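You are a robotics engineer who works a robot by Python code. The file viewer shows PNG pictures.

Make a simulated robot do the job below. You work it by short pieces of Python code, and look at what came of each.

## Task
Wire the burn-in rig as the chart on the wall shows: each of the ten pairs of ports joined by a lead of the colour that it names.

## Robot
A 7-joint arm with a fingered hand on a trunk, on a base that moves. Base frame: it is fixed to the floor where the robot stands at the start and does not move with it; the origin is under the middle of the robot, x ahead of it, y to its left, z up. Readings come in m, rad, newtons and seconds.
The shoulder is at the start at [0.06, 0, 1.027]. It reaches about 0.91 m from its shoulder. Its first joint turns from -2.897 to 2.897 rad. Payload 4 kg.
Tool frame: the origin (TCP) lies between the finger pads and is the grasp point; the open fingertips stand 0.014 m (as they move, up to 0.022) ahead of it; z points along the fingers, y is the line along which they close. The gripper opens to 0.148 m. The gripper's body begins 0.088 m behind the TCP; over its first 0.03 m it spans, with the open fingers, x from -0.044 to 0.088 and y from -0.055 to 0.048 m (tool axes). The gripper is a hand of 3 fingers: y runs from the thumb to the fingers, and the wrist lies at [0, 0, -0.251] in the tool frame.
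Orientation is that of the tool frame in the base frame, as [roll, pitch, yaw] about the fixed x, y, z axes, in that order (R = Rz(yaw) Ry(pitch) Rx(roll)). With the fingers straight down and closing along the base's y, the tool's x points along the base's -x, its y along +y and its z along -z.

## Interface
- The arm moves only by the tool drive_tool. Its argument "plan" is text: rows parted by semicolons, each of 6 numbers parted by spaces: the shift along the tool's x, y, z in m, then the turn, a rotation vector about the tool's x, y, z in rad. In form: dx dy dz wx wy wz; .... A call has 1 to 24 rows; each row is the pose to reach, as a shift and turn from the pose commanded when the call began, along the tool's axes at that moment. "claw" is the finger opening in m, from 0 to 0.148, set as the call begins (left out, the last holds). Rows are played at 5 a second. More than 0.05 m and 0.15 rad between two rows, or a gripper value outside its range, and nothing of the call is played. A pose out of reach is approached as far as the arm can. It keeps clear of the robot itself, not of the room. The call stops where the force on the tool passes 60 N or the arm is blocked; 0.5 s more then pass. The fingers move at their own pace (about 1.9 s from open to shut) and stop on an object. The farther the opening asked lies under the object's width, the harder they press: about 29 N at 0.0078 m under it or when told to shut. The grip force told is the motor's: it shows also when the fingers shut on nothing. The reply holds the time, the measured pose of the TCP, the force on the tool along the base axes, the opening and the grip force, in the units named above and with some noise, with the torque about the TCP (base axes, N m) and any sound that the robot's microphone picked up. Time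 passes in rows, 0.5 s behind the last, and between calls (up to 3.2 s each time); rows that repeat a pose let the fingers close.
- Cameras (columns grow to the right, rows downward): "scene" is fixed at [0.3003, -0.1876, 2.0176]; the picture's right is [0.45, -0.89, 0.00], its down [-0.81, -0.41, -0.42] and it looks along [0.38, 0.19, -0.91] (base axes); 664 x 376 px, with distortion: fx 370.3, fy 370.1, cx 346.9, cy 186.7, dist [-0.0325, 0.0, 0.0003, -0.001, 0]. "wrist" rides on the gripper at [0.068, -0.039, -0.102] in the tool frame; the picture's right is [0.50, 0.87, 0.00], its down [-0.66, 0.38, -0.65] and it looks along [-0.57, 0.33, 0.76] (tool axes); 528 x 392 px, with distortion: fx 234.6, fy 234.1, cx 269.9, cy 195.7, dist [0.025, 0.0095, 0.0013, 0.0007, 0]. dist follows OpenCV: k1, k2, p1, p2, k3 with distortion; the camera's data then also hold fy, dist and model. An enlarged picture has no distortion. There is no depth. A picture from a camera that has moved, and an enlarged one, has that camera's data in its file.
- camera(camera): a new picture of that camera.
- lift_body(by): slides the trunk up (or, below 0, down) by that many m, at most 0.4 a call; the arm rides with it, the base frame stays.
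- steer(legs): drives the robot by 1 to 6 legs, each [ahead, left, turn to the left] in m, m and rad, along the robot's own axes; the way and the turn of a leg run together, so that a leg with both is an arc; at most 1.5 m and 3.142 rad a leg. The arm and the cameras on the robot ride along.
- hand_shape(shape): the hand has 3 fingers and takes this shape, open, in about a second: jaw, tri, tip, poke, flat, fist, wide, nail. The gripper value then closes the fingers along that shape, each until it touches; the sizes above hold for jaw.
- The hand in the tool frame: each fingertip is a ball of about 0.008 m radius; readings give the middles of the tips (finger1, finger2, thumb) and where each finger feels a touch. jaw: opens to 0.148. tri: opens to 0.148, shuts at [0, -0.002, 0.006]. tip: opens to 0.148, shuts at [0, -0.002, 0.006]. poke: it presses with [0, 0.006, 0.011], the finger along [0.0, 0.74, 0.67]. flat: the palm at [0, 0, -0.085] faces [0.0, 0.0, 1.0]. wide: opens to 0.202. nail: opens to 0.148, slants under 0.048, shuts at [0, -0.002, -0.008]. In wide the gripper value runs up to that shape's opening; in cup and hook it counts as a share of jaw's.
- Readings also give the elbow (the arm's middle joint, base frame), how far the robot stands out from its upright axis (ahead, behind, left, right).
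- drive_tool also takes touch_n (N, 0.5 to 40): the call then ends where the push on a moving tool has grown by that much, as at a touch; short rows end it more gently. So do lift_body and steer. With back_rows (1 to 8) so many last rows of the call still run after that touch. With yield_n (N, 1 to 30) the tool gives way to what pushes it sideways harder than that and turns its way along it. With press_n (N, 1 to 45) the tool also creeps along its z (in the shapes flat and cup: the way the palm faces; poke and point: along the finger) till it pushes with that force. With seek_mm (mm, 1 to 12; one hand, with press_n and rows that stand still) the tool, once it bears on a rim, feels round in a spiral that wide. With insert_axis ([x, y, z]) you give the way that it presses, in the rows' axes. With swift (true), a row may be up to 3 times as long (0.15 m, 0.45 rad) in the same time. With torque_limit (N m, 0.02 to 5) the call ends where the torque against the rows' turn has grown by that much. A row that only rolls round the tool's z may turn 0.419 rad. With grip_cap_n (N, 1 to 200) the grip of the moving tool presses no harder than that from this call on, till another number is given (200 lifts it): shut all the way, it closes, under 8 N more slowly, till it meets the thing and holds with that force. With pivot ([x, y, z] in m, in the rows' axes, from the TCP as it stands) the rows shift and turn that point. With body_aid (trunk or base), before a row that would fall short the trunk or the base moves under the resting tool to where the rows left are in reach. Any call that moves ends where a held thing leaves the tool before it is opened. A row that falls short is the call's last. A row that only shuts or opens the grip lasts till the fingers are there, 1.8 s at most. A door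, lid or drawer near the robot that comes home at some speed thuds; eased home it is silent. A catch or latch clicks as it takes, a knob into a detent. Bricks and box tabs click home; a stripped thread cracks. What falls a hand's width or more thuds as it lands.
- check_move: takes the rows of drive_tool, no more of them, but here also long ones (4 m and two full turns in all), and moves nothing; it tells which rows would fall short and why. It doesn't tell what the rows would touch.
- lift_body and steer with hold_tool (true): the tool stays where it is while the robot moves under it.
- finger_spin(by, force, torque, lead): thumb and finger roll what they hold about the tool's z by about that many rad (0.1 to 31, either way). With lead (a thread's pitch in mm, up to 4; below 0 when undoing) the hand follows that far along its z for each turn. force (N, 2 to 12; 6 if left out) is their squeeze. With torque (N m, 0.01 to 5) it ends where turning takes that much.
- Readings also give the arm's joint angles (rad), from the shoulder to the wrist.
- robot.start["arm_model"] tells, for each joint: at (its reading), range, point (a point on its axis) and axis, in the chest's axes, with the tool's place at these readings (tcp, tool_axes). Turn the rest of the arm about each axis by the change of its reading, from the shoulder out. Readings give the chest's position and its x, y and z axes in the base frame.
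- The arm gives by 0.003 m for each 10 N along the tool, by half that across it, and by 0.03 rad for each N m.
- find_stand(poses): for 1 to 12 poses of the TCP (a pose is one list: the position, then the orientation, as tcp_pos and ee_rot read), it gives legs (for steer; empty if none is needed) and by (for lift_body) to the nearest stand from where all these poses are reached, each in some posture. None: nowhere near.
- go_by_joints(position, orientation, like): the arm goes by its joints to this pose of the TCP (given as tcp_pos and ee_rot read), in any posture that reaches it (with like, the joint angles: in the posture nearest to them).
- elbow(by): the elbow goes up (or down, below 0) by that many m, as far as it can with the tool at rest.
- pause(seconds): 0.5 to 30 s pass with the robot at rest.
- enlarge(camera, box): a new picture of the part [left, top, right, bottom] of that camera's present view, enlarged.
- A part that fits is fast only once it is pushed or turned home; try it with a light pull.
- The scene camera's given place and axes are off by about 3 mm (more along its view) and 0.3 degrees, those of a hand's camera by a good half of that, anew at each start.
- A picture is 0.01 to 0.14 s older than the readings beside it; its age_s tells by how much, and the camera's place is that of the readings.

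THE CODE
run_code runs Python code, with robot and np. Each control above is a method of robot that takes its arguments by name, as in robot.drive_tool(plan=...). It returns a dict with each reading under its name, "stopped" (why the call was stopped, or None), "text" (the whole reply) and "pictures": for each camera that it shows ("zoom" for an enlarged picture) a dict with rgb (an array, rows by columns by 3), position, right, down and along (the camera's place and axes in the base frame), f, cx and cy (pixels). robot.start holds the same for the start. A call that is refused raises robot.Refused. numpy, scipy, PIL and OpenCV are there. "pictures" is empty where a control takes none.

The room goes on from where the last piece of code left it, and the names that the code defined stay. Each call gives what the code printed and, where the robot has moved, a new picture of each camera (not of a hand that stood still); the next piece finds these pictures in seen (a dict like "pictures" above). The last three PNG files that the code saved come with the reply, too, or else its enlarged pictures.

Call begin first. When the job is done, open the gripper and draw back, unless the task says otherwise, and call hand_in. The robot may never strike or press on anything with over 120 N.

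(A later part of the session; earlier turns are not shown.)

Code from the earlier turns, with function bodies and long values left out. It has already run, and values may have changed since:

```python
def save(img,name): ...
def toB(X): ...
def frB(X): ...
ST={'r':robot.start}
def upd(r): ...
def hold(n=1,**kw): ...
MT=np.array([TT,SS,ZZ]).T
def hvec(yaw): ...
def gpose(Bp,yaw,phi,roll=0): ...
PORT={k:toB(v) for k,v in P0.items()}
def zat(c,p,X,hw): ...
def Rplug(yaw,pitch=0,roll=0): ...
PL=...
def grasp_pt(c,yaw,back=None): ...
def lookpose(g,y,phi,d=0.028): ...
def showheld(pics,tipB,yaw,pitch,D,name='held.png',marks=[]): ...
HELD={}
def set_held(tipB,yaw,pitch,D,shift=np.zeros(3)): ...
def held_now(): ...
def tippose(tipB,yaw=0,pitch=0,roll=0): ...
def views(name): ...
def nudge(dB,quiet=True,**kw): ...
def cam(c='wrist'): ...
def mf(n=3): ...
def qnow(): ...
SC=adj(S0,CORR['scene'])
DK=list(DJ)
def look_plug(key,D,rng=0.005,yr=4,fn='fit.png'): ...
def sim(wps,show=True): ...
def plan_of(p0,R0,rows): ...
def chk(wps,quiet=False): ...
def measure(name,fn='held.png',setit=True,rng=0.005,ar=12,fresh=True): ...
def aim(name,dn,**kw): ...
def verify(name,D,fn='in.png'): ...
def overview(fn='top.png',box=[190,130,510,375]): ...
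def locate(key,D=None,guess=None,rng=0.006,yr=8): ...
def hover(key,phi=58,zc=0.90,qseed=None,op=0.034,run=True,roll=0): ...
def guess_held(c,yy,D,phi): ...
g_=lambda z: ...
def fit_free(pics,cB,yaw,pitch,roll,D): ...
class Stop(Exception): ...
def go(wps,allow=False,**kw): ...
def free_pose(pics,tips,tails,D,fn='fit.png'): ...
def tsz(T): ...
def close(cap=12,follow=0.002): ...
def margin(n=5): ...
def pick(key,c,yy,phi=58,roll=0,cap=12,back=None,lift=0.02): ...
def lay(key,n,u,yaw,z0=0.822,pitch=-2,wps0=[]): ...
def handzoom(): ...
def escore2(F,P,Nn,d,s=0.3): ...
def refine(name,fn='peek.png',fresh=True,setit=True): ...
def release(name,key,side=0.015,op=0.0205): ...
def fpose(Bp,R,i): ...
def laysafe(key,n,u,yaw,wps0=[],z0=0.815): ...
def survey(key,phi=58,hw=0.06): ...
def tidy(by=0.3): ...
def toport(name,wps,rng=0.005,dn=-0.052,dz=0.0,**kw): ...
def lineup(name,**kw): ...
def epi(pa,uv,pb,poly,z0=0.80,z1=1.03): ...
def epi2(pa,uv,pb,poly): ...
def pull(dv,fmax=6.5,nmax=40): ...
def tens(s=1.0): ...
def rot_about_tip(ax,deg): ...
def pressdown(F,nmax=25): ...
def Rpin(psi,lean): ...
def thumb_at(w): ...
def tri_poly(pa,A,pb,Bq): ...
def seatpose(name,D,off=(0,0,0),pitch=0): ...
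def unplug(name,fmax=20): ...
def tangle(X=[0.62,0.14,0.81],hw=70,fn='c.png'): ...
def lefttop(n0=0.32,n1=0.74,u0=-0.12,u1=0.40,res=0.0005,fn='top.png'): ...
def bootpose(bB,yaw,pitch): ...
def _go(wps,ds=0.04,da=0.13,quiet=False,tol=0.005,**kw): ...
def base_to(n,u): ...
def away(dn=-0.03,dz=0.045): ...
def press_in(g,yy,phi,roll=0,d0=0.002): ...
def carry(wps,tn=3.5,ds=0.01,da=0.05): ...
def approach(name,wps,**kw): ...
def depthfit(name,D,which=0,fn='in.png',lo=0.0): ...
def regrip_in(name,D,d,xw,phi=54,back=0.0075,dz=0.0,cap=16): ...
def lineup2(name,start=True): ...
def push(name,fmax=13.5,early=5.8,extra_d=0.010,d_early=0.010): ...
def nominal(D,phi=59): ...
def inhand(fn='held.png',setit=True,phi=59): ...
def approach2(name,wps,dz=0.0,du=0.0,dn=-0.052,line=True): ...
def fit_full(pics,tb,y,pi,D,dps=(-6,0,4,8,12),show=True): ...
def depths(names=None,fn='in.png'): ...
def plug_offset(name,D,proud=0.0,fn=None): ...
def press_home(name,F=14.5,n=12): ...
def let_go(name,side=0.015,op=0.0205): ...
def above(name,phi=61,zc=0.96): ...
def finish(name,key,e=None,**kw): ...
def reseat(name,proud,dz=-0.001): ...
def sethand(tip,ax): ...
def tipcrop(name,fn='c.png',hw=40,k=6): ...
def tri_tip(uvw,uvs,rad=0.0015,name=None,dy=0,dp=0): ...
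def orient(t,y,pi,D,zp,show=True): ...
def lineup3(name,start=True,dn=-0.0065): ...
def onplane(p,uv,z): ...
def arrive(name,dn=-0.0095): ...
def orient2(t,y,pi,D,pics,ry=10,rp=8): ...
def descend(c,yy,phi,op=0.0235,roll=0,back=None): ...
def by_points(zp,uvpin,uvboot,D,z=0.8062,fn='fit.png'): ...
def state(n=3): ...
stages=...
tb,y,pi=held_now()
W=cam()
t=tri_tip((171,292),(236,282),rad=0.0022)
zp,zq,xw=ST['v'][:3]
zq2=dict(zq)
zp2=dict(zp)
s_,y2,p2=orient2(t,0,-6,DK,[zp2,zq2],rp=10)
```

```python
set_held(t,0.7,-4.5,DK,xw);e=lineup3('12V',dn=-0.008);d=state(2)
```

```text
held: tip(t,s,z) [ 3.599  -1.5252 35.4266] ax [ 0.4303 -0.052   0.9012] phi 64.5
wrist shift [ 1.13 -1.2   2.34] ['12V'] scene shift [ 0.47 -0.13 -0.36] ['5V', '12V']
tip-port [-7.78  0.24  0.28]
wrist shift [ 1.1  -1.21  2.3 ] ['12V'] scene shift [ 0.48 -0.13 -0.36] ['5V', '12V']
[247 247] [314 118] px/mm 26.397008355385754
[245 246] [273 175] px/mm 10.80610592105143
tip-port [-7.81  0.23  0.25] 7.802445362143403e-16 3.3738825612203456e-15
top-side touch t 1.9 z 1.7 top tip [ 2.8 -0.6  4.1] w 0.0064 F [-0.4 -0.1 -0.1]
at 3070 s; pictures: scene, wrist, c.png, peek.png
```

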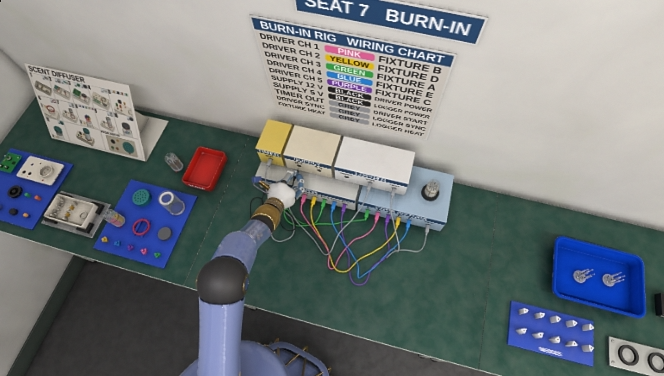

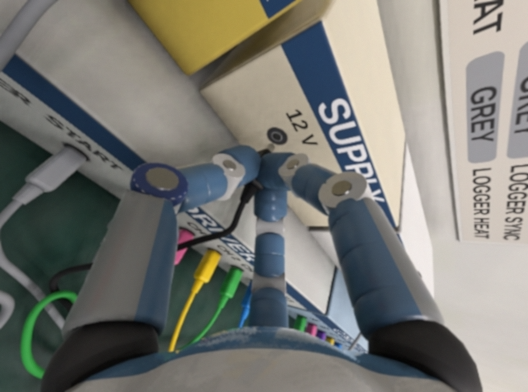

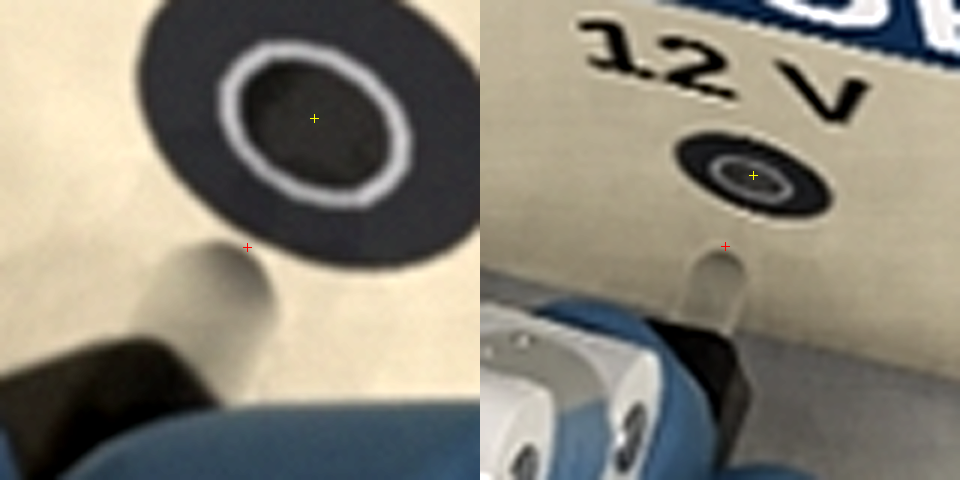

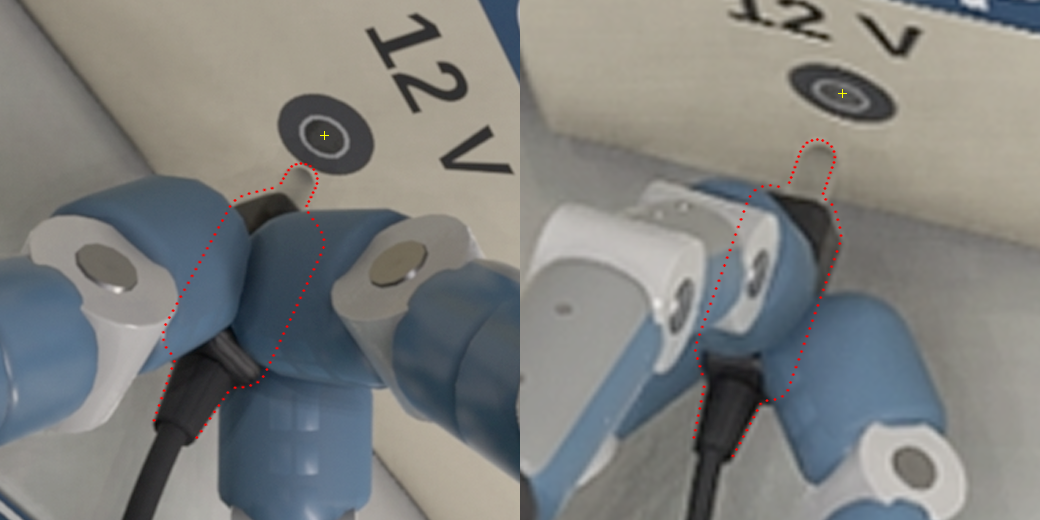

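```python
t=tri_tip((218,292),(242,271),rad=0.0022);e=t-PORT['12V'];print(np.round(e*1e3,2))
if np.hypot(e[1],e[2])<0.0007:
    hold(1,grip_cap_n=15);ok=finish('12V','k2b',e,d_early=0.005)
```

```text
resid mm [-0.04  0.1  -0.03 -0.1 ] change [ 0.06 -0.3  -0.73]
held: tip(t,s,z) [ 2.9708 -1.2298 35.8129] ax [ 0.4303 -0.052   0.9012] phi 64.5
[-7.75 -0.07 -0.48]
>> ['heard: snap']
0.5:-0.1/-0.5/0.4(11) 2.0:1.7/-0.0/-0.2(10) 3.5:1.9/0.3/1.1(14) 5.0:3.8/0.3/1.3(15) 6.5:5.2/0.1/1.4(15) 8.0:7.2/-0.0/1.9(16) 9.5:9.2/-0.2/2.4(15) 11.0:10.5/-0.2/2.6(15) 12.5:12.0/-0.0/2.8(15) 14.0:8.9/-0.1/2.6(15)
SNAP ff 14.9 [[-2.6, 1.9, 8.3], [-5.6, 6.6, 4.6], [-5.9, -5.7, 5.4]]
10.6/0.4/2.7 12.6/0.5/1.9 15.1/-0.1/2.9 [[-2.7, 2.0, 8.7], [-4.9, 6.7, 6.0], [-5.8, -6.1, 4.3]]
open [0.  0.1 0.5] 0.0211 None
at 3103 s; pictures: scene, wrist, in.png
```

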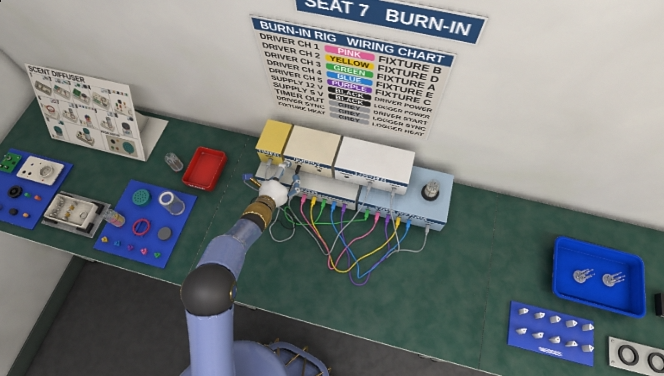

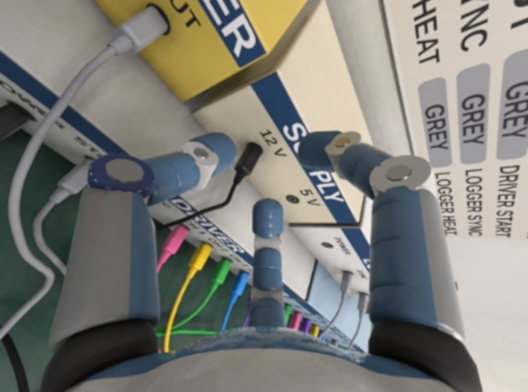

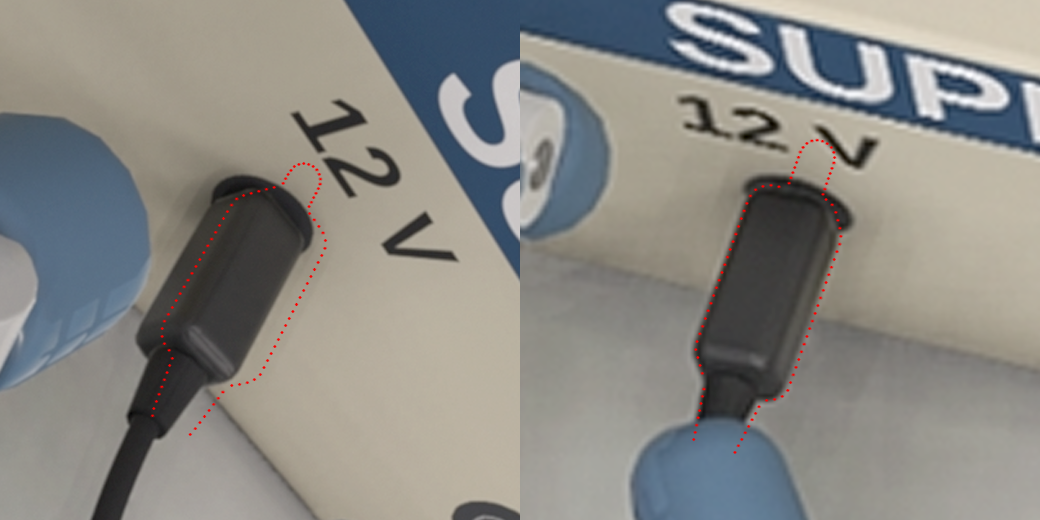

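```python
away(-0.03,0.04);r=nudge([-0.05,0.0,0.04],ds=0.02);r=nudge([0,-0.30,0],ds=0.03)
lefttop();z=tangle([0.63,0.10,0.81],55);dd=depths(['DPOWER','START','DSYNC','CH1','CH2','CH3','CH4','OUT','12V'])
```

```text
DPOWER  k2a  proud -1.5 mm, side -0.3, score 0.82
START   g1b  proud 0.6 mm, side -0.1, score 0.84
DSYNC   g2a  proud 0.5 mm, side -0.6, score 0.83
CH1     pk2  proud -0.0 mm, side -0.6, score 1.00
CH2     ye2  proud 0.3 mm, side -0.5, score 1.00
CH3     gr1  proud 0.3 mm, side -1.3, score 0.99
CH4     bl2  proud 0.3 mm, side -0.6, score 1.00
OUT     g1a  proud -1.8 mm, side 0.8, score 0.69
12V     k2b  proud -0.9 mm, side 0.4, score 0.93
at 3110 s; pictures: scene, wrist, top.png, c.png, in.png
```

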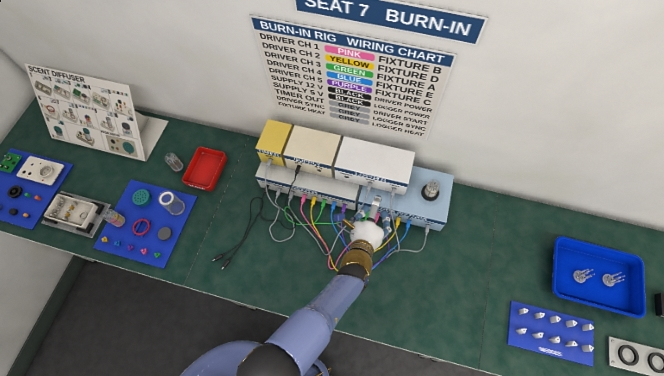

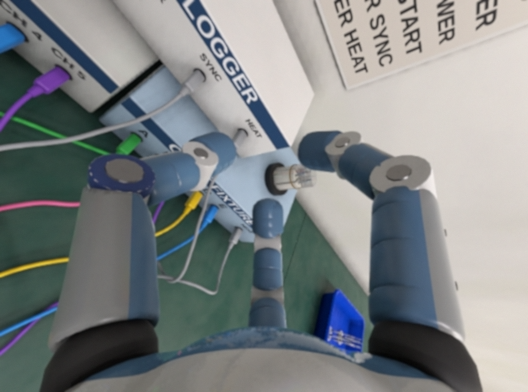

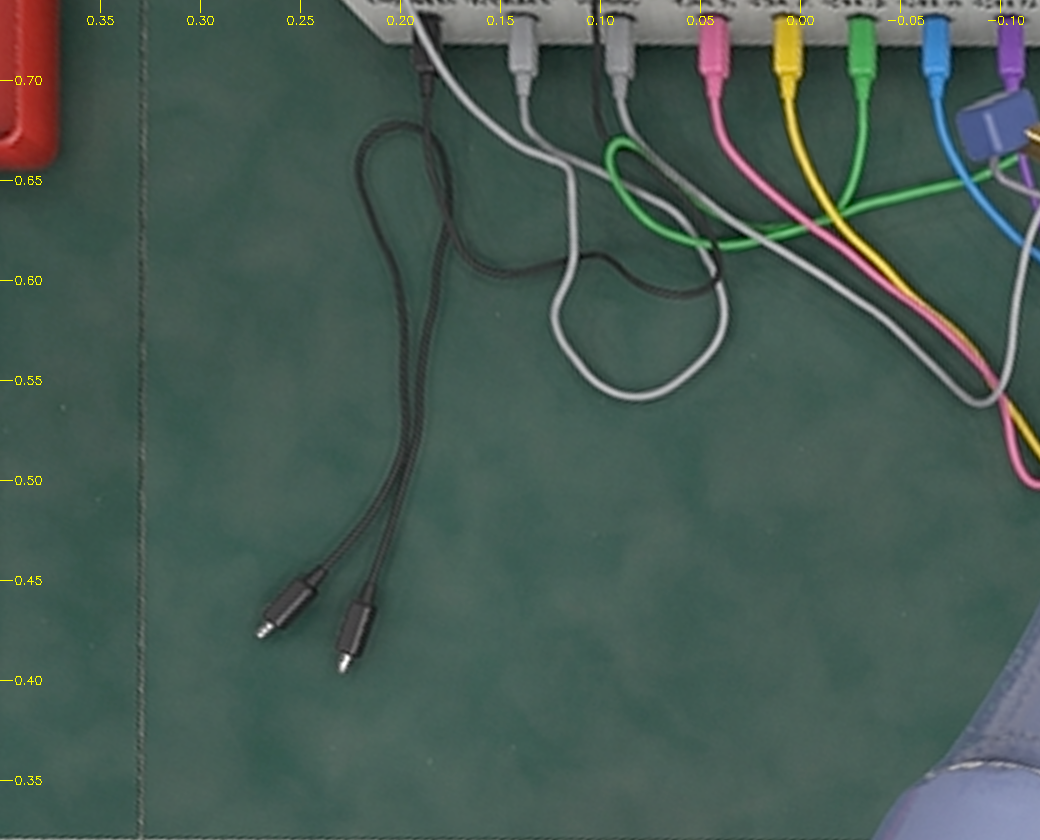

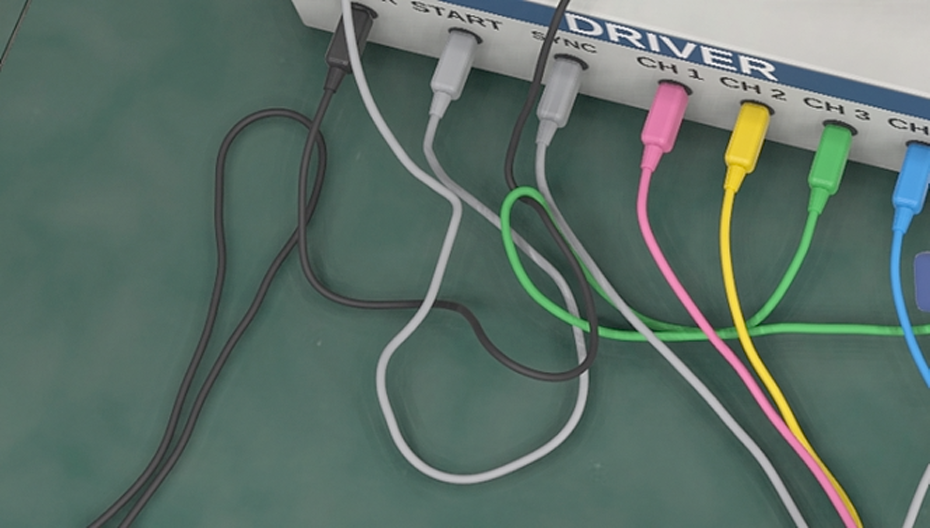

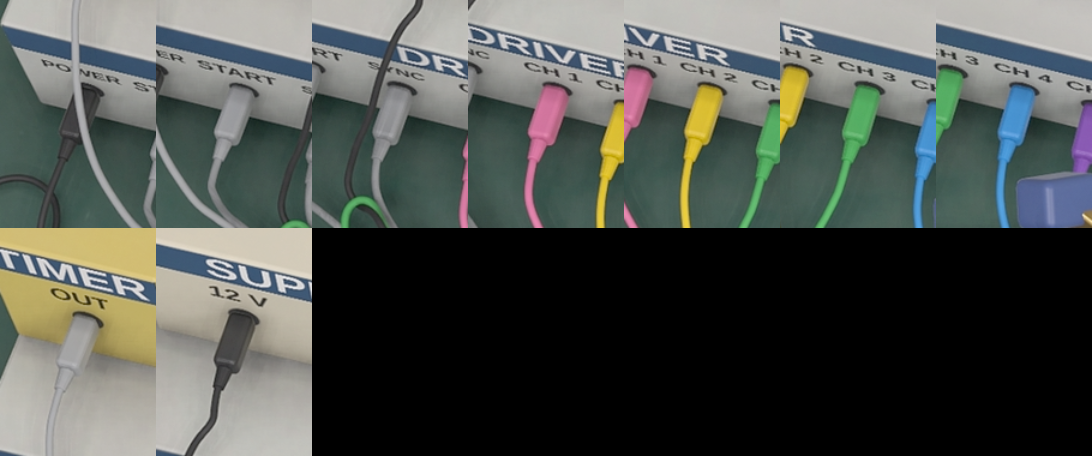

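```python
locate('k1a',rng=0.005,yr=5);locate('k1b',rng=0.005,yr=5)
r=go(gpose([0.60,0.10,1.02],10,55),ds=0.03,da=0.1,claw=0.034)
ok=hover('k1a',50,1.0)
if ok:
    tidy();hold(2);c,yy,sc=look_plug('k1a',DK,0.005,5)
```

```text
scene k1a [0.4381 0.2531 0.8062] 135.5 0.6
scene k1b [0.4254 0.2208 0.8062] 160.5 0.58
t=3113 B [0.5999 0.0999 1.0319] F [0.4 0.  0.2] w 0.034 ff 0.1 stop: None
q goal [-0.66  1.04 -0.35  1.41 -2.17 -1.51  1.53] 1.7783642675965834e-07 {'wrist': 0.108, 'fore': 0.108, 'palm': 0.04, 'cam': 0.094}
every row is in reach
least clearance 0.062
t=3121 B [0.4347 0.2354 0.8408] F [-0.6  0.2 -0.9] w 0.0339 ff 0.1 stop: None
[-0.45  1.06 -0.04  1.43 -2.38 -1.32  1.57]
elbow [0.35  0.063 1.24 ] [-0.45  1.06 -0.04  1.43 -2.38 -1.32  1.58] None ['out of reach, approached as far as the arm can: row 1'] tcp-cmd [ 1.6 -1.3 -0.9]
plug k1a [0.4385 0.2548 0.8062] 135.4 score 0.63 vs map [0.4 1.6] -0.1
at 3122 s; pictures: scene, wrist, fit.png
```

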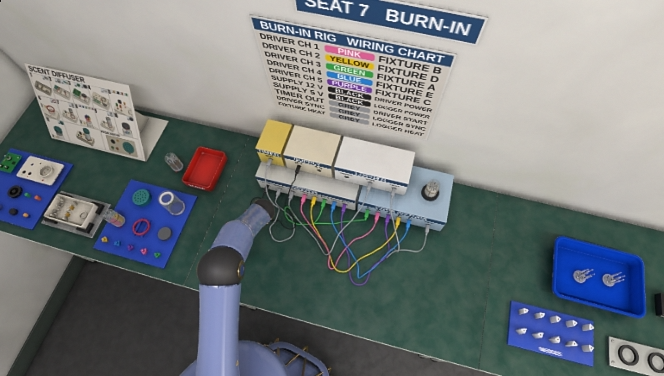

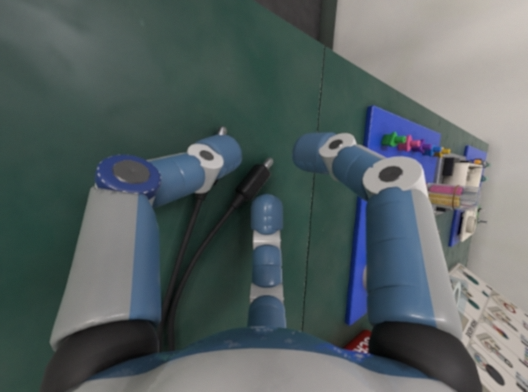

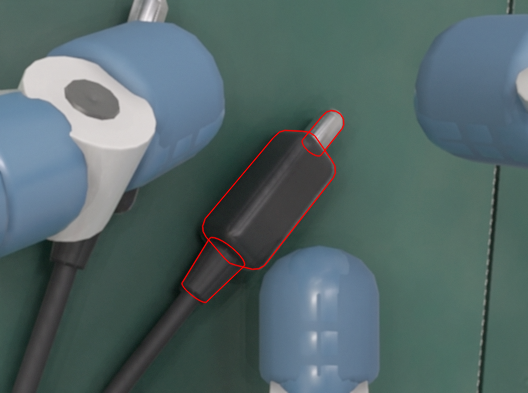

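```python
m=pick('k1a',c,yy,50,lift=0.014,cap=12,back=0.002);d=state(2)
W=cam();z=zat('wrist',W,frB(held_now()[0]-toB(hvec(yy))*0.02),90);save(g_(z),'c.png')
```

```text
>> ["stopped in row 4: the force on the tool changed by as much as was asked; the commanded pose now lies on the row's line, as far along as the tool got"]
opening 0.0205 None
down at pinch z 0.8105 F [ 0.6 -0.4  7.7] w 0.0194 touch [None, None, [-19.4, -24.6, -3.5]] tips z [0.8337 0.8124 0.8123]
closed: w 0.0105 ff 5.0 F [-0.8 -1.   9.5] tips [[6.6, -0.9, 4.4], [-4.3, 11.0, 5.1], [-7.2, -11.4, 4.9]] touch [[3.9, -0.7, 10.8], [-7.0, 8.0, 7.5], [-8.9, -8.4, 7.7]]
margin 6.1 mm top ahead 1.5 touch [[-1.4, -1.8, 8.6], [-6.8, 6.6, 9.9], [-8.1, -8.1, 10.1]] top tip [2.3 0.5 4.6] w 0.0095 ff 8.3
top-side touch t nan z nan top tip [1.6 0.1 3.3] w 0.0095 F [ 0.4  0.  -0.5]
at 3137 s; pictures: scene, wrist, c.png
```

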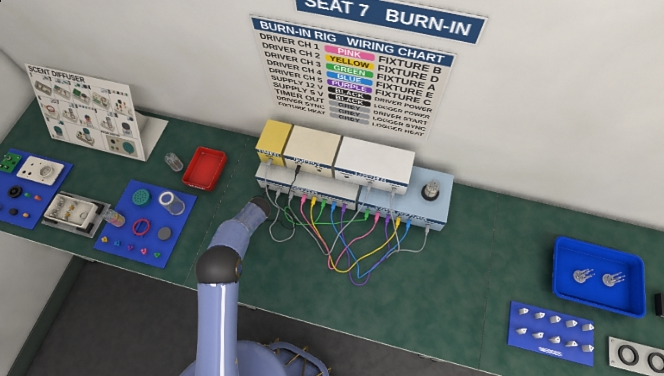

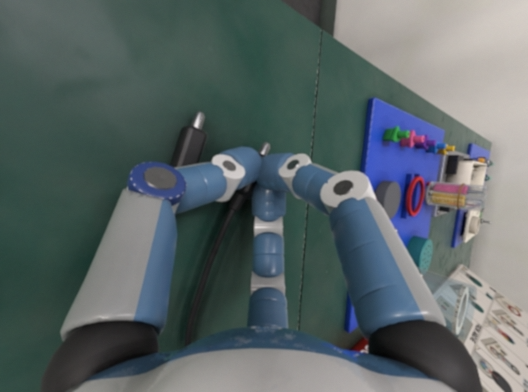

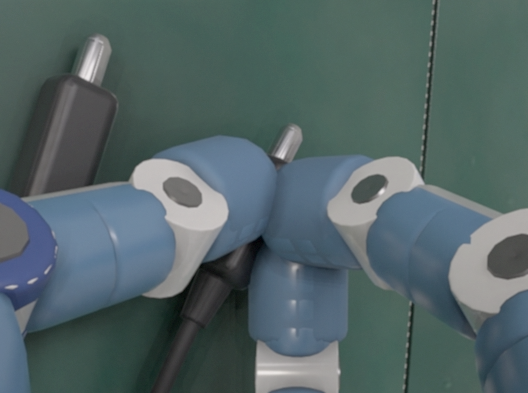

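```python
HELD.clear();r=hold(2,claw=0.03);r=nudge([0,0,0.012],ds=0.004);r=hold(2,claw=0.034)
n,u,y=PL['k1a'];g=grasp_pt([n,u,0.8095],y);r=go(lookpose(g,y,46),ds=0.01);hold(2);c,yy,sc=look_plug('k1a',DK,0.007,12)
```

```text
t=3141 B [0.4306 0.24   0.8414] F [0.4 0.2 1.3] w 0.033 ff 0.1 stop: None
plug k1a [0.4364 0.2555 0.8062] 157.2 score 0.66 vs map [-1.7  2.4] 21.7
at 3142 s; pictures: scene, wrist, fit.png
```

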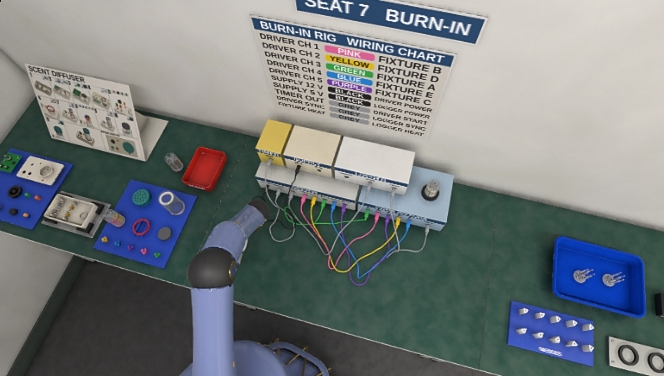

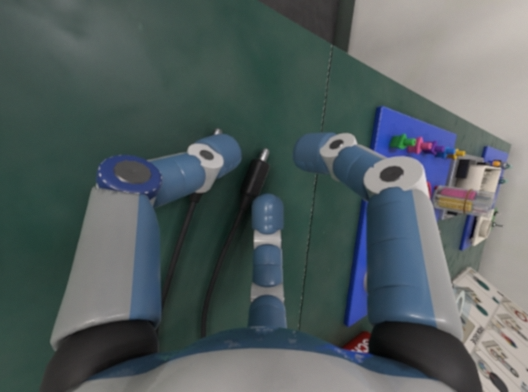

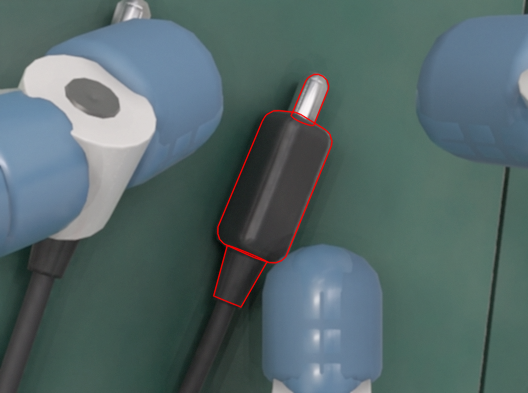

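```python
PL['k1a']=(c[0],c[1],yy);g=grasp_pt([c[0],c[1],0.8095],yy);w_=[lookpose(g,yy,46)];assert chk(w_+[gpose(g,yy,46)]) and sim(w_,False)>0.02
r=go(w_,ds=0.01,da=0.05,touch_n=3);hold(2);c,yy,sc=look_plug('k1a',DK,0.004,4);print(np.round(qnow(),2))
assert sc>0.55
m=pick('k1a',c,yy,46,lift=0.008,cap=12,back=0.0005);d=state(2)
W=cam();z=zat('wrist',W,frB(held_now()[0]-toB(hvec(yy))*0.02),90);save(g_(z),'c.png')
```

```text
every row is in reach
t=3144 B [0.4358 0.2403 0.8424] F [-0.8 -0.2  0.6] w 0.033 ff 0.0 stop: None
plug k1a [0.4361 0.2559 0.8062] 157.2 score 0.64 vs map [-0.3  0.4] -0.0
[-0.6   1.16 -0.13  1.18 -2.55 -1.52  1.5 ]
opening 0.0212 None
down at pinch z 0.8075 F [1.7 0.  6.9] w 0.0198 touch [None, None, [-13.7, -13.2, 15.5]] tips z [0.8298 0.8101 0.8105]
closed: w 0.0107 ff 12.0 F [-1.  -0.1  8.4] tips [[5.7, -0.6, 4.7], [-5.0, 12.1, 5.4], [-5.7, -10.5, 3.7]] touch [[5.3, 1.9, 13.4], [-6.1, 6.0, 4.8], [-5.0, -5.7, 5.1]]
margin 3.7 mm top ahead 7.6 touch [[-0.1, -1.1, 9.9], [-7.0, 6.3, 4.7], [-6.5, -5.2, 4.9]] top tip [ 3.5 -0.4  3.9] w 0.01 ff 8.5
top-side touch t 5.9 z 5.0 top tip [ 3.7 -1.   4. ] w 0.0100 F [ 0.2 -0.2  0. ]
at 3163 s; pictures: scene, wrist, fit.png, c.png
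```

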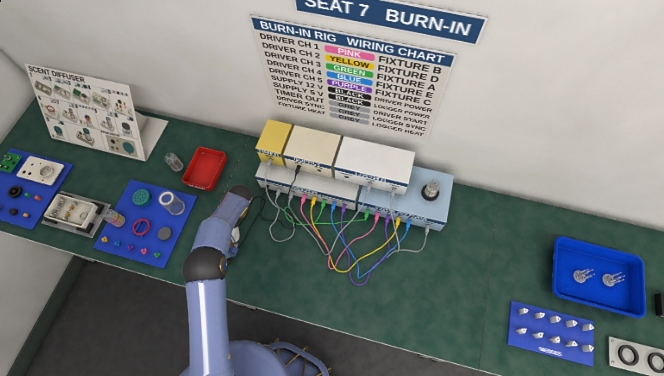

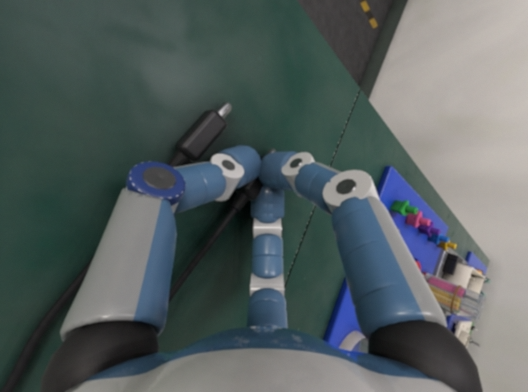

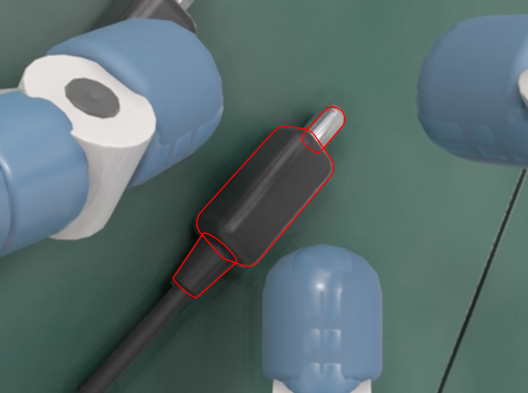

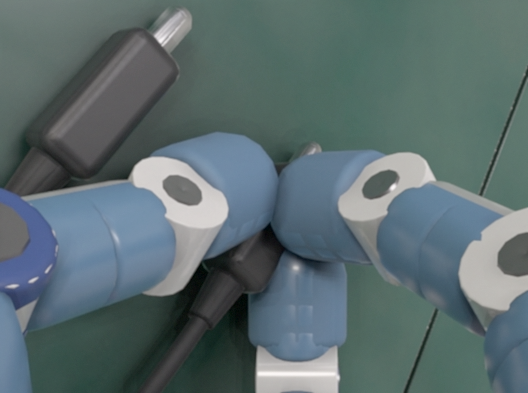

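```python
wps=[gpose([0.44,0.262,0.83],150,48),gpose([0.46,0.285,0.83],120,49),gpose([0.485,0.298,0.826],90,49),gpose([0.50,0.305,0.82],66,48)]
r=carry(wps,tn=3,ds=0.01,da=0.05);d=state(2)
for z_ in np.arange(0.816,0.8045,-0.0015):
    r=go(gpose([0.50,0.305,z_],66,48),ds=0.004,quiet=True,allow=True);f,r=mf(2)
    if f[2]>1.3: break
print(z_,np.round(f,1))
r=hold(1,claw=0.02);r=hold(2);HELD.clear();r=nudge([0,0,0.02],ds=0.004,allow=True);r=hold(2,claw=0.034)
PL['k1a']=(0.50,0.305,68);g=grasp_pt([0.50,0.305,0.8095],68);r=go(lookpose(g,68,54),ds=0.01);tidy();hold(2);c,yy,sc=look_plug('k1a',DK,0.007,12)
```

```text
every row is in reach
t=3170 B [0.4991 0.3054 0.8291] F [-0.  -0.1 -1.2] w 0.01 ff 8.1 stop: None
top-side touch t 4.5 z 1.7 top tip [ 3.7 -1.   4. ] w 0.0100 F [ 0.2 -0.1 -0. ]
0.8085000000000002 [-0.4 -0.1  3.6]
t=3183 B [0.4823 0.3009 0.8404] F [-0.1  0.2  0.2] w 0.0348 ff 0.1 stop: None
elbow [0.316 0.063 1.297] [-0.48  0.87  0.07  2.08 -0.98 -0.78  1.2 ] None ['out of reach, approached as far as the arm can: row 1'] tcp-cmd [-1.1 -0.2 -0.7]
plug k1a [0.4997 0.3071 0.8062] 80.2 score 0.60 vs map [-0.3  2.1] 12.2
at 3184 s; pictures: scene, wrist, fit.png
```

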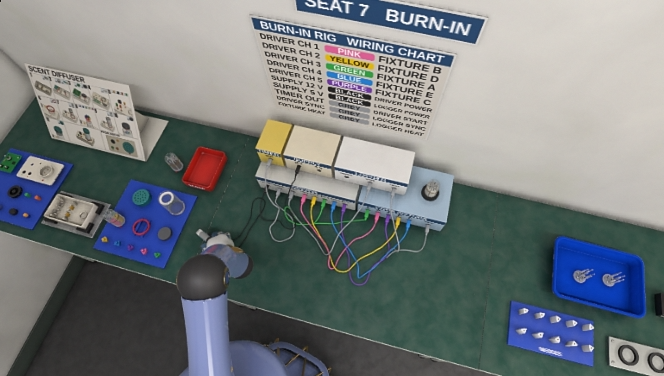

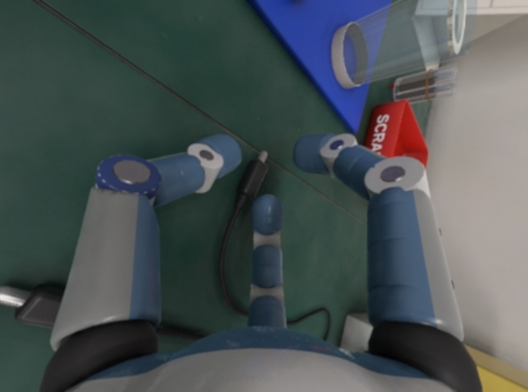

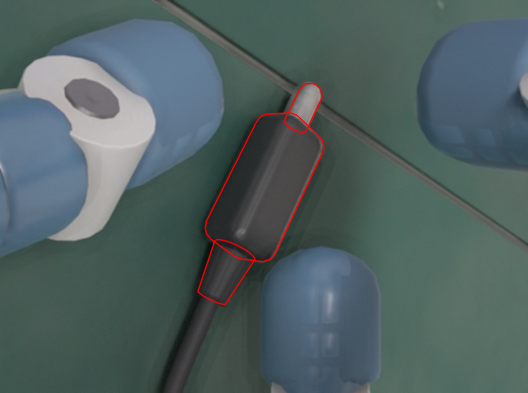

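```python
PL['k1a']=(c[0],c[1],yy);g=grasp_pt([c[0],c[1],0.8095],yy);r=go(lookpose(g,yy,55),ds=0.01,da=0.05,touch_n=3);hold(2);c,yy,sc=look_plug('k1a',DK,0.003,3)
assert sc>0.55
m=pick('k1a',c,yy,55,lift=0.012,cap=13,back=0.0065);sethand([5.5,-1.0,35.0],[0.50,-0.04,0.865]);d=state(3)
tb,y,pi=held_now();W=cam();zp=zat('wrist',W,frB(tb)-Rplug(y,pi)[:,0]*0.016,70);zq=zat('scene',SC,frB(tb)-Rplug(y,pi)[:,0]*0.016,40);showheld([zp,zq],tb,y,pi,DK,'held.png')
```

```text
t=3186 B [0.4836 0.2986 0.8409] F [-0.8  0.4 -0.7] w 0.0348 ff 0.0 stop: None
plug k1a [0.5003 0.3073 0.8062] 80.4 score 0.61 vs map [0.6 0.1] 0.2
opening 0.0207 None
down at pinch z 0.8075 F [-1.   0.2  6. ] w 0.0212 touch [None, [-15.6, 18.6, 11.7], [-13.4, -14.3, 13.9]] tips z [0.8304 0.8074 0.8087]
closed: w 0.0099 ff 12.5 F [-0.3  0.4  3.6] tips [[5.2, -1.4, 3.8], [-5.0, 12.3, 5.2], [-6.1, -10.0, 4.9]] touch [[1.8, -1.4, 12.0], [-4.8, 7.5, 5.5], [-4.9, -6.1, 5.1]]
margin 2.6 mm top ahead 4.7 touch [[-1.4, -0.2, 8.0], [-5.9, 6.5, 4.9], [-5.7, -6.0, 5.0]] top tip [ 3.2 -0.7  4.1] w 0.0098 ff 9.0
top-side touch t 5.0 z 3.2 top tip [ 3.2 -0.7  4.1] w 0.0098 F [ 0.5  0.2 -0.3]
at 3204 s; pictures: scene, wrist, fit.png, held.png
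```

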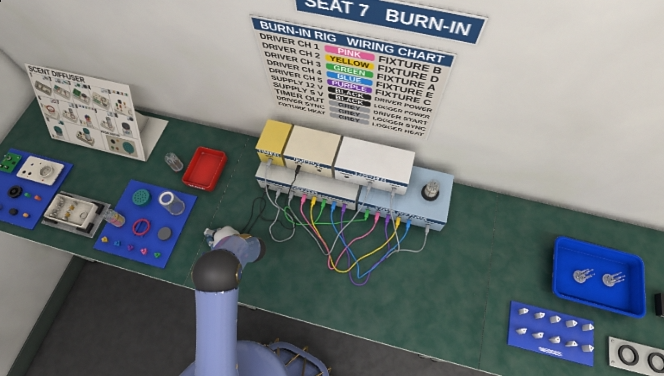

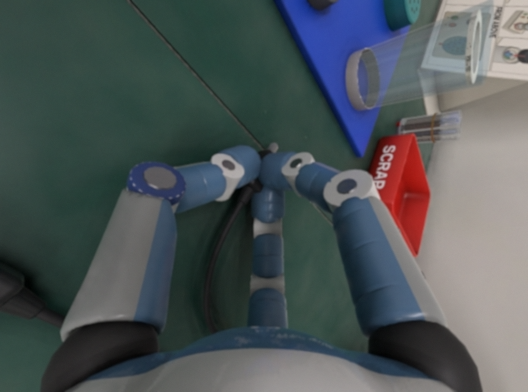

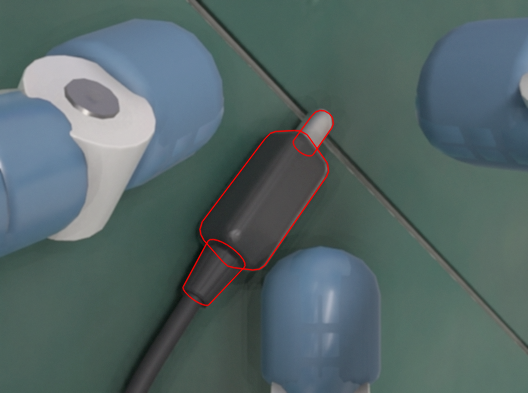

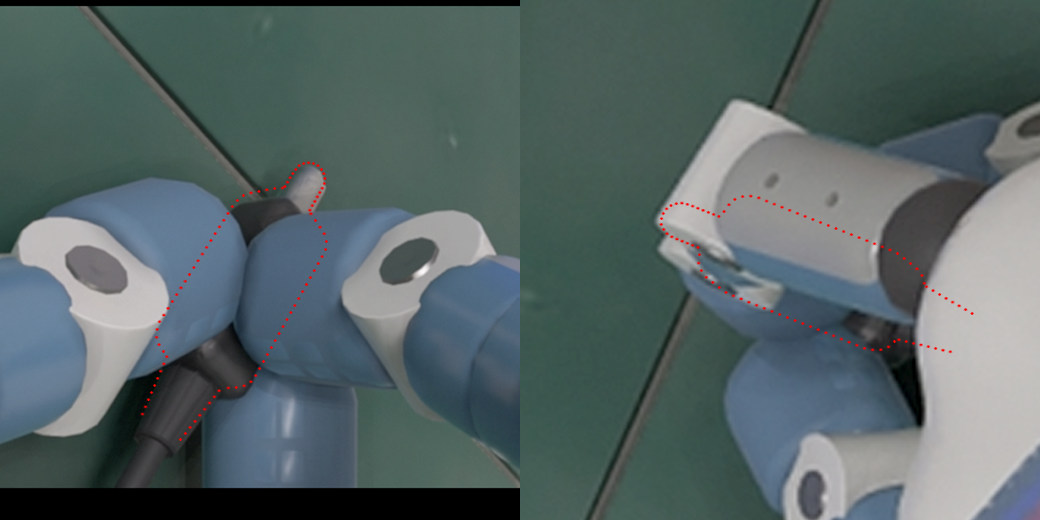

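```python
stages=[[tippose([0.503,0.325,0.87],78,-2),tippose([0.50,0.28,0.97],62,0)],[tippose([0.545,0.17,1.03],40,0),tippose([0.61,0.04,1.04],15,0)],[tippose([0.66,-0.085,1.02],0,0)]]
for w_ in stages:
    r=carry(w_,tn=3,ds=0.012,da=0.04);d=state(2)
    if not d[0]>1.5: print('creeping');break
lefttop()
```

```text
every row is in reach
t=3211 B [0.4832 0.2505 0.9812] F [-0.3  0.3  0.7] w 0.0098 ff 10.0 stop: None
top-side touch t 4.1 z 2.2 top tip [ 3.2 -0.7  4.1] w 0.0097 F [ 0.3  0.1 -0.6]
every row is in reach
t=3223 B [0.5746 0.032  1.053 ] F [ 0.3  0.3 -0.4] w 0.0096 ff 9.4 stop: None
top-side touch t 3.5 z 2.6 top tip [3.5 0.1 3.9] w 0.0096 F [-0.2 -0.4  0.2]
every row is in reach
t=3229 B [ 0.6232 -0.0857  1.0346] F [-0.7  0.1 -0.6] w 0.0096 ff 9.2 stop: None
top-side touch t 2.8 z 2.1 top tip [ 3.2 -0.3  3.9] w 0.0101 F [-0.1  0.2  0.3]
at 3230 s; pictures: scene, wrist, top.png
```

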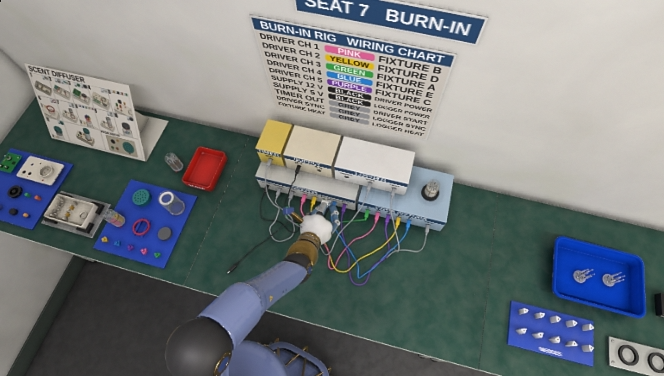

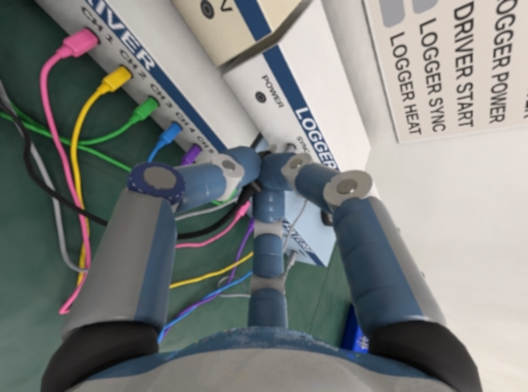

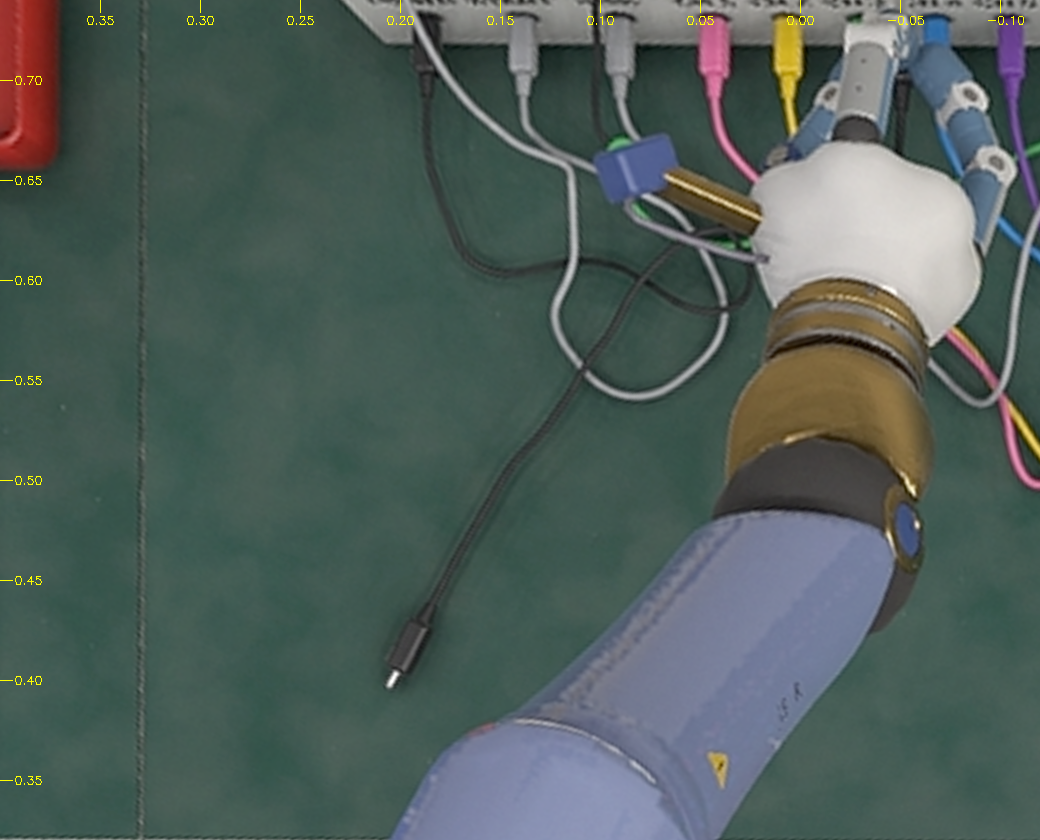

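```python
sethand([4.5,-1.0,34.0],[0.47,-0.04,0.88])
r=carry([tippose([0.70,-0.097,0.96],0,0)],tn=3,ds=0.01);arrive('LPOWER');d=state(2)
```

```text
every row is in reach
t=3234 B [ 0.6648 -0.0961  0.9728] F [-0.2 -0.5 -1.3] w 0.0102 ff 8.8 stop: None
every row is in reach
t=3236 B [ 0.6822 -0.0997  0.9482] F [ 0.6 -0.   0.9] w 0.0102 ff 9.5 stop: None
elbow [ 0.296 -0.021  1.338] [-0.2   0.73 -0.22  1.98 -0.29 -0.68  1.34] None ['out of reach, approached as far as the arm can: row 1'] tcp-cmd [-2.7 -0.6  2.4]
t=3238 B [ 0.7223 -0.0992  0.9402] F [-0.9 -1.8 -0.3] w 0.0102 ff 9.2 stop: None
margin 1.9 mm top ahead 2.7 touch [[-2.7, -1.0, 6.2], [-6.0, 6.5, 4.7], [-5.4, -6.2, 4.8]] top tip [ 3.5 -0.6  2.4] w 0.0102 ff 8.9
wrist shift [ 0.33 -1.06  1.19] ['LPOWER'] scene shift [-0.29  0.91 -0.21] ['5V', 'LPOWER']
wrist shift [ 0.11 -1.41  1.17] ['LPOWER'] scene shift [-0.54  0.6  -0.13] ['5V']
[247 248] [337  73] px/mm 26.56427814546319
[246 245] [270 151] px/mm 10.989427885448682
tip-port [-9.72 -0.35 -0.02] -5.067123351510795e-15 -1.2834108000977709e-17
top-side touch t 2.8 z 1.3 top tip [ 3.5 -0.6  2.4] w 0.0102 F [ 0.  -0.1  0. ]
at 3242 s; pictures: scene, wrist, c.png, peek.png
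```

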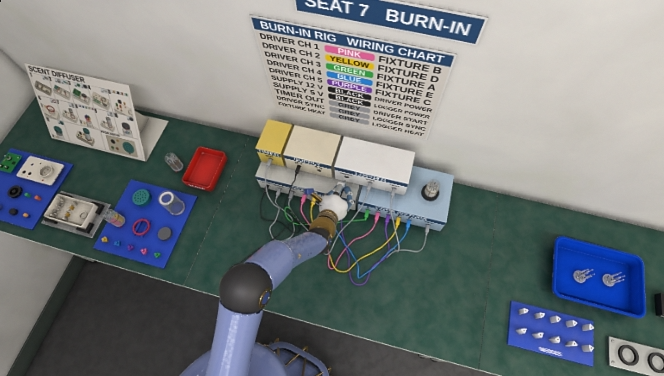

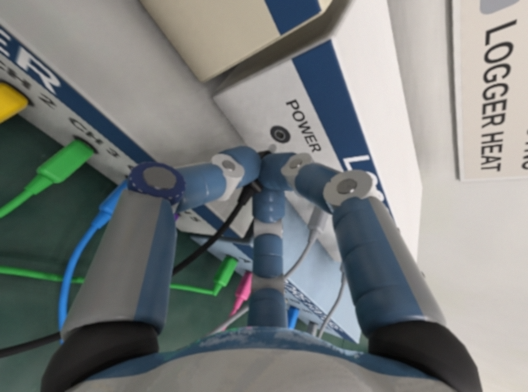

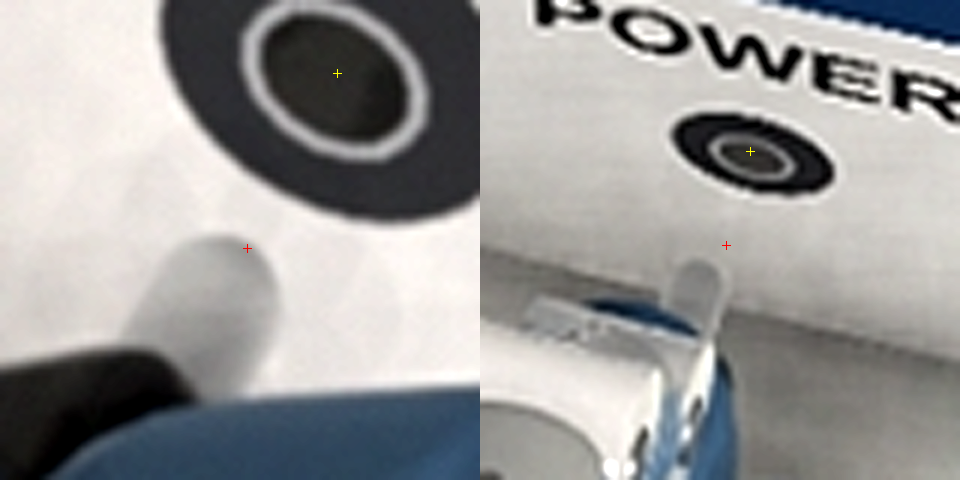

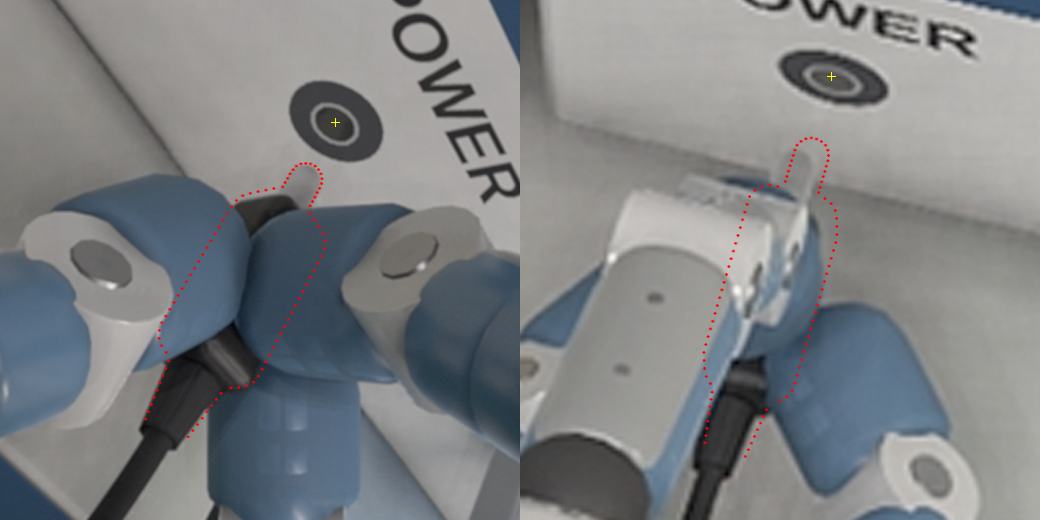

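```python
t=tri_tip((224,287),(218,277),rad=0.0022);zp,zq,xw=ST['v'][:3]
zq2=dict(zq);zq2['cx']=zq['cx']+2/6;zq2['cy']=zq['cy']+6/6;zp2=dict(zp);zp2['cy']=zp['cy']+5/6;zp2['cx']=zp['cx']-2.5/6
orient(t,0,-2,DK,zp2);s_,y2,p2=orient2(t,0,-2,DK,[zp2,zq2],rp=8);showheld([zp2,zq2],t,y2,p2,DK,'held.png',[PORT['LPOWER']])
```

```text
resid mm [-0.06  0.17 -0.05 -0.17] change [-2.35  1.51  2.04]
held: tip(t,s,z) [ 5.1654 -2.4183 30.9133] ax [ 0.4707 -0.0401  0.8814] phi 61.9
p-10:y-7.5(1.49) p-8:y-6.0(1.67) p-6:y-4.5(1.81) p-4:y-3.0(2.00) p-2:y-2.0(1.98) p0:y-0.5(2.04) p2:y1.0(1.94) p4:y2.5(1.68) p6:y4.0(1.57)
p-10:y3.5(2.43) p-8:y-6.0(2.54) p-6:y-5.0(2.59) p-4:y-3.0(2.79) p-2:y-1.5(2.81) p0:y0.0(3.21) p2:y1.0(3.36) p4:y1.0(2.73) p6:y0.0(2.52)
at 3242 s; pictures: held.png
```

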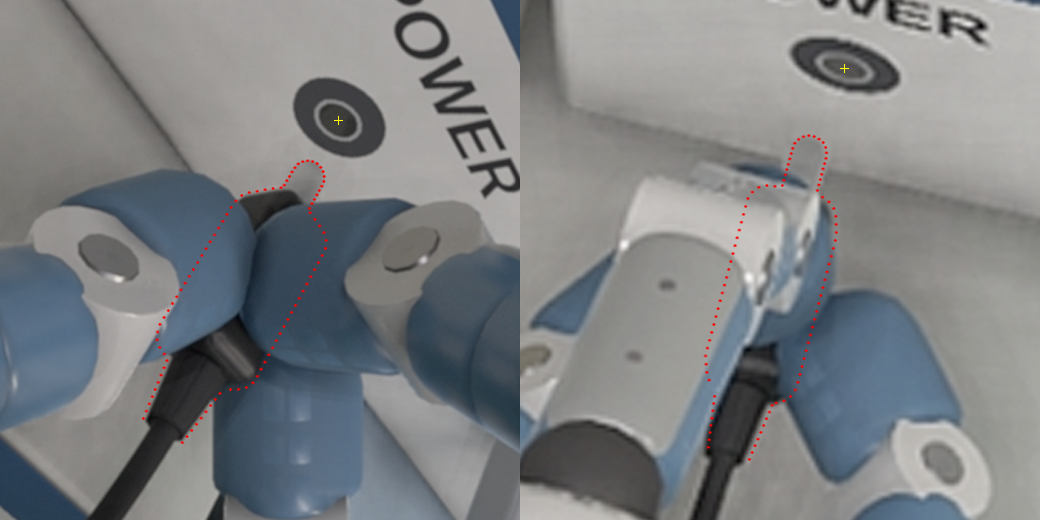

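```python
set_held(t,0.2,0.5,DK,xw);e=lineup3('LPOWER',dn=-0.008)
```

```text
held: tip(t,s,z) [ 5.1654 -2.4183 30.9133] ax [ 0.4783 -0.0435  0.8771] phi 61.4
wrist shift [-0.29 -1.59  0.84] ['LPOWER'] scene shift [-0.34  0.9  -0.19] ['5V', 'LPOWER']
tip-port [-8.4  -0.18 -0.33]
wrist shift [-0.28 -1.6   0.85] ['LPOWER'] scene shift [-0.34  0.9  -0.19] ['5V', 'LPOWER']
[245 247] [335  91] px/mm 27.26539589163485
[245 248] [266 166] px/mm 10.983588526772424
tip-port [-8.39 -0.19 -0.31] -7.477065820171463e-15 -4.352186367031714e-17
at 3245 s; pictures: scene, wrist, c.png, peek.png
```

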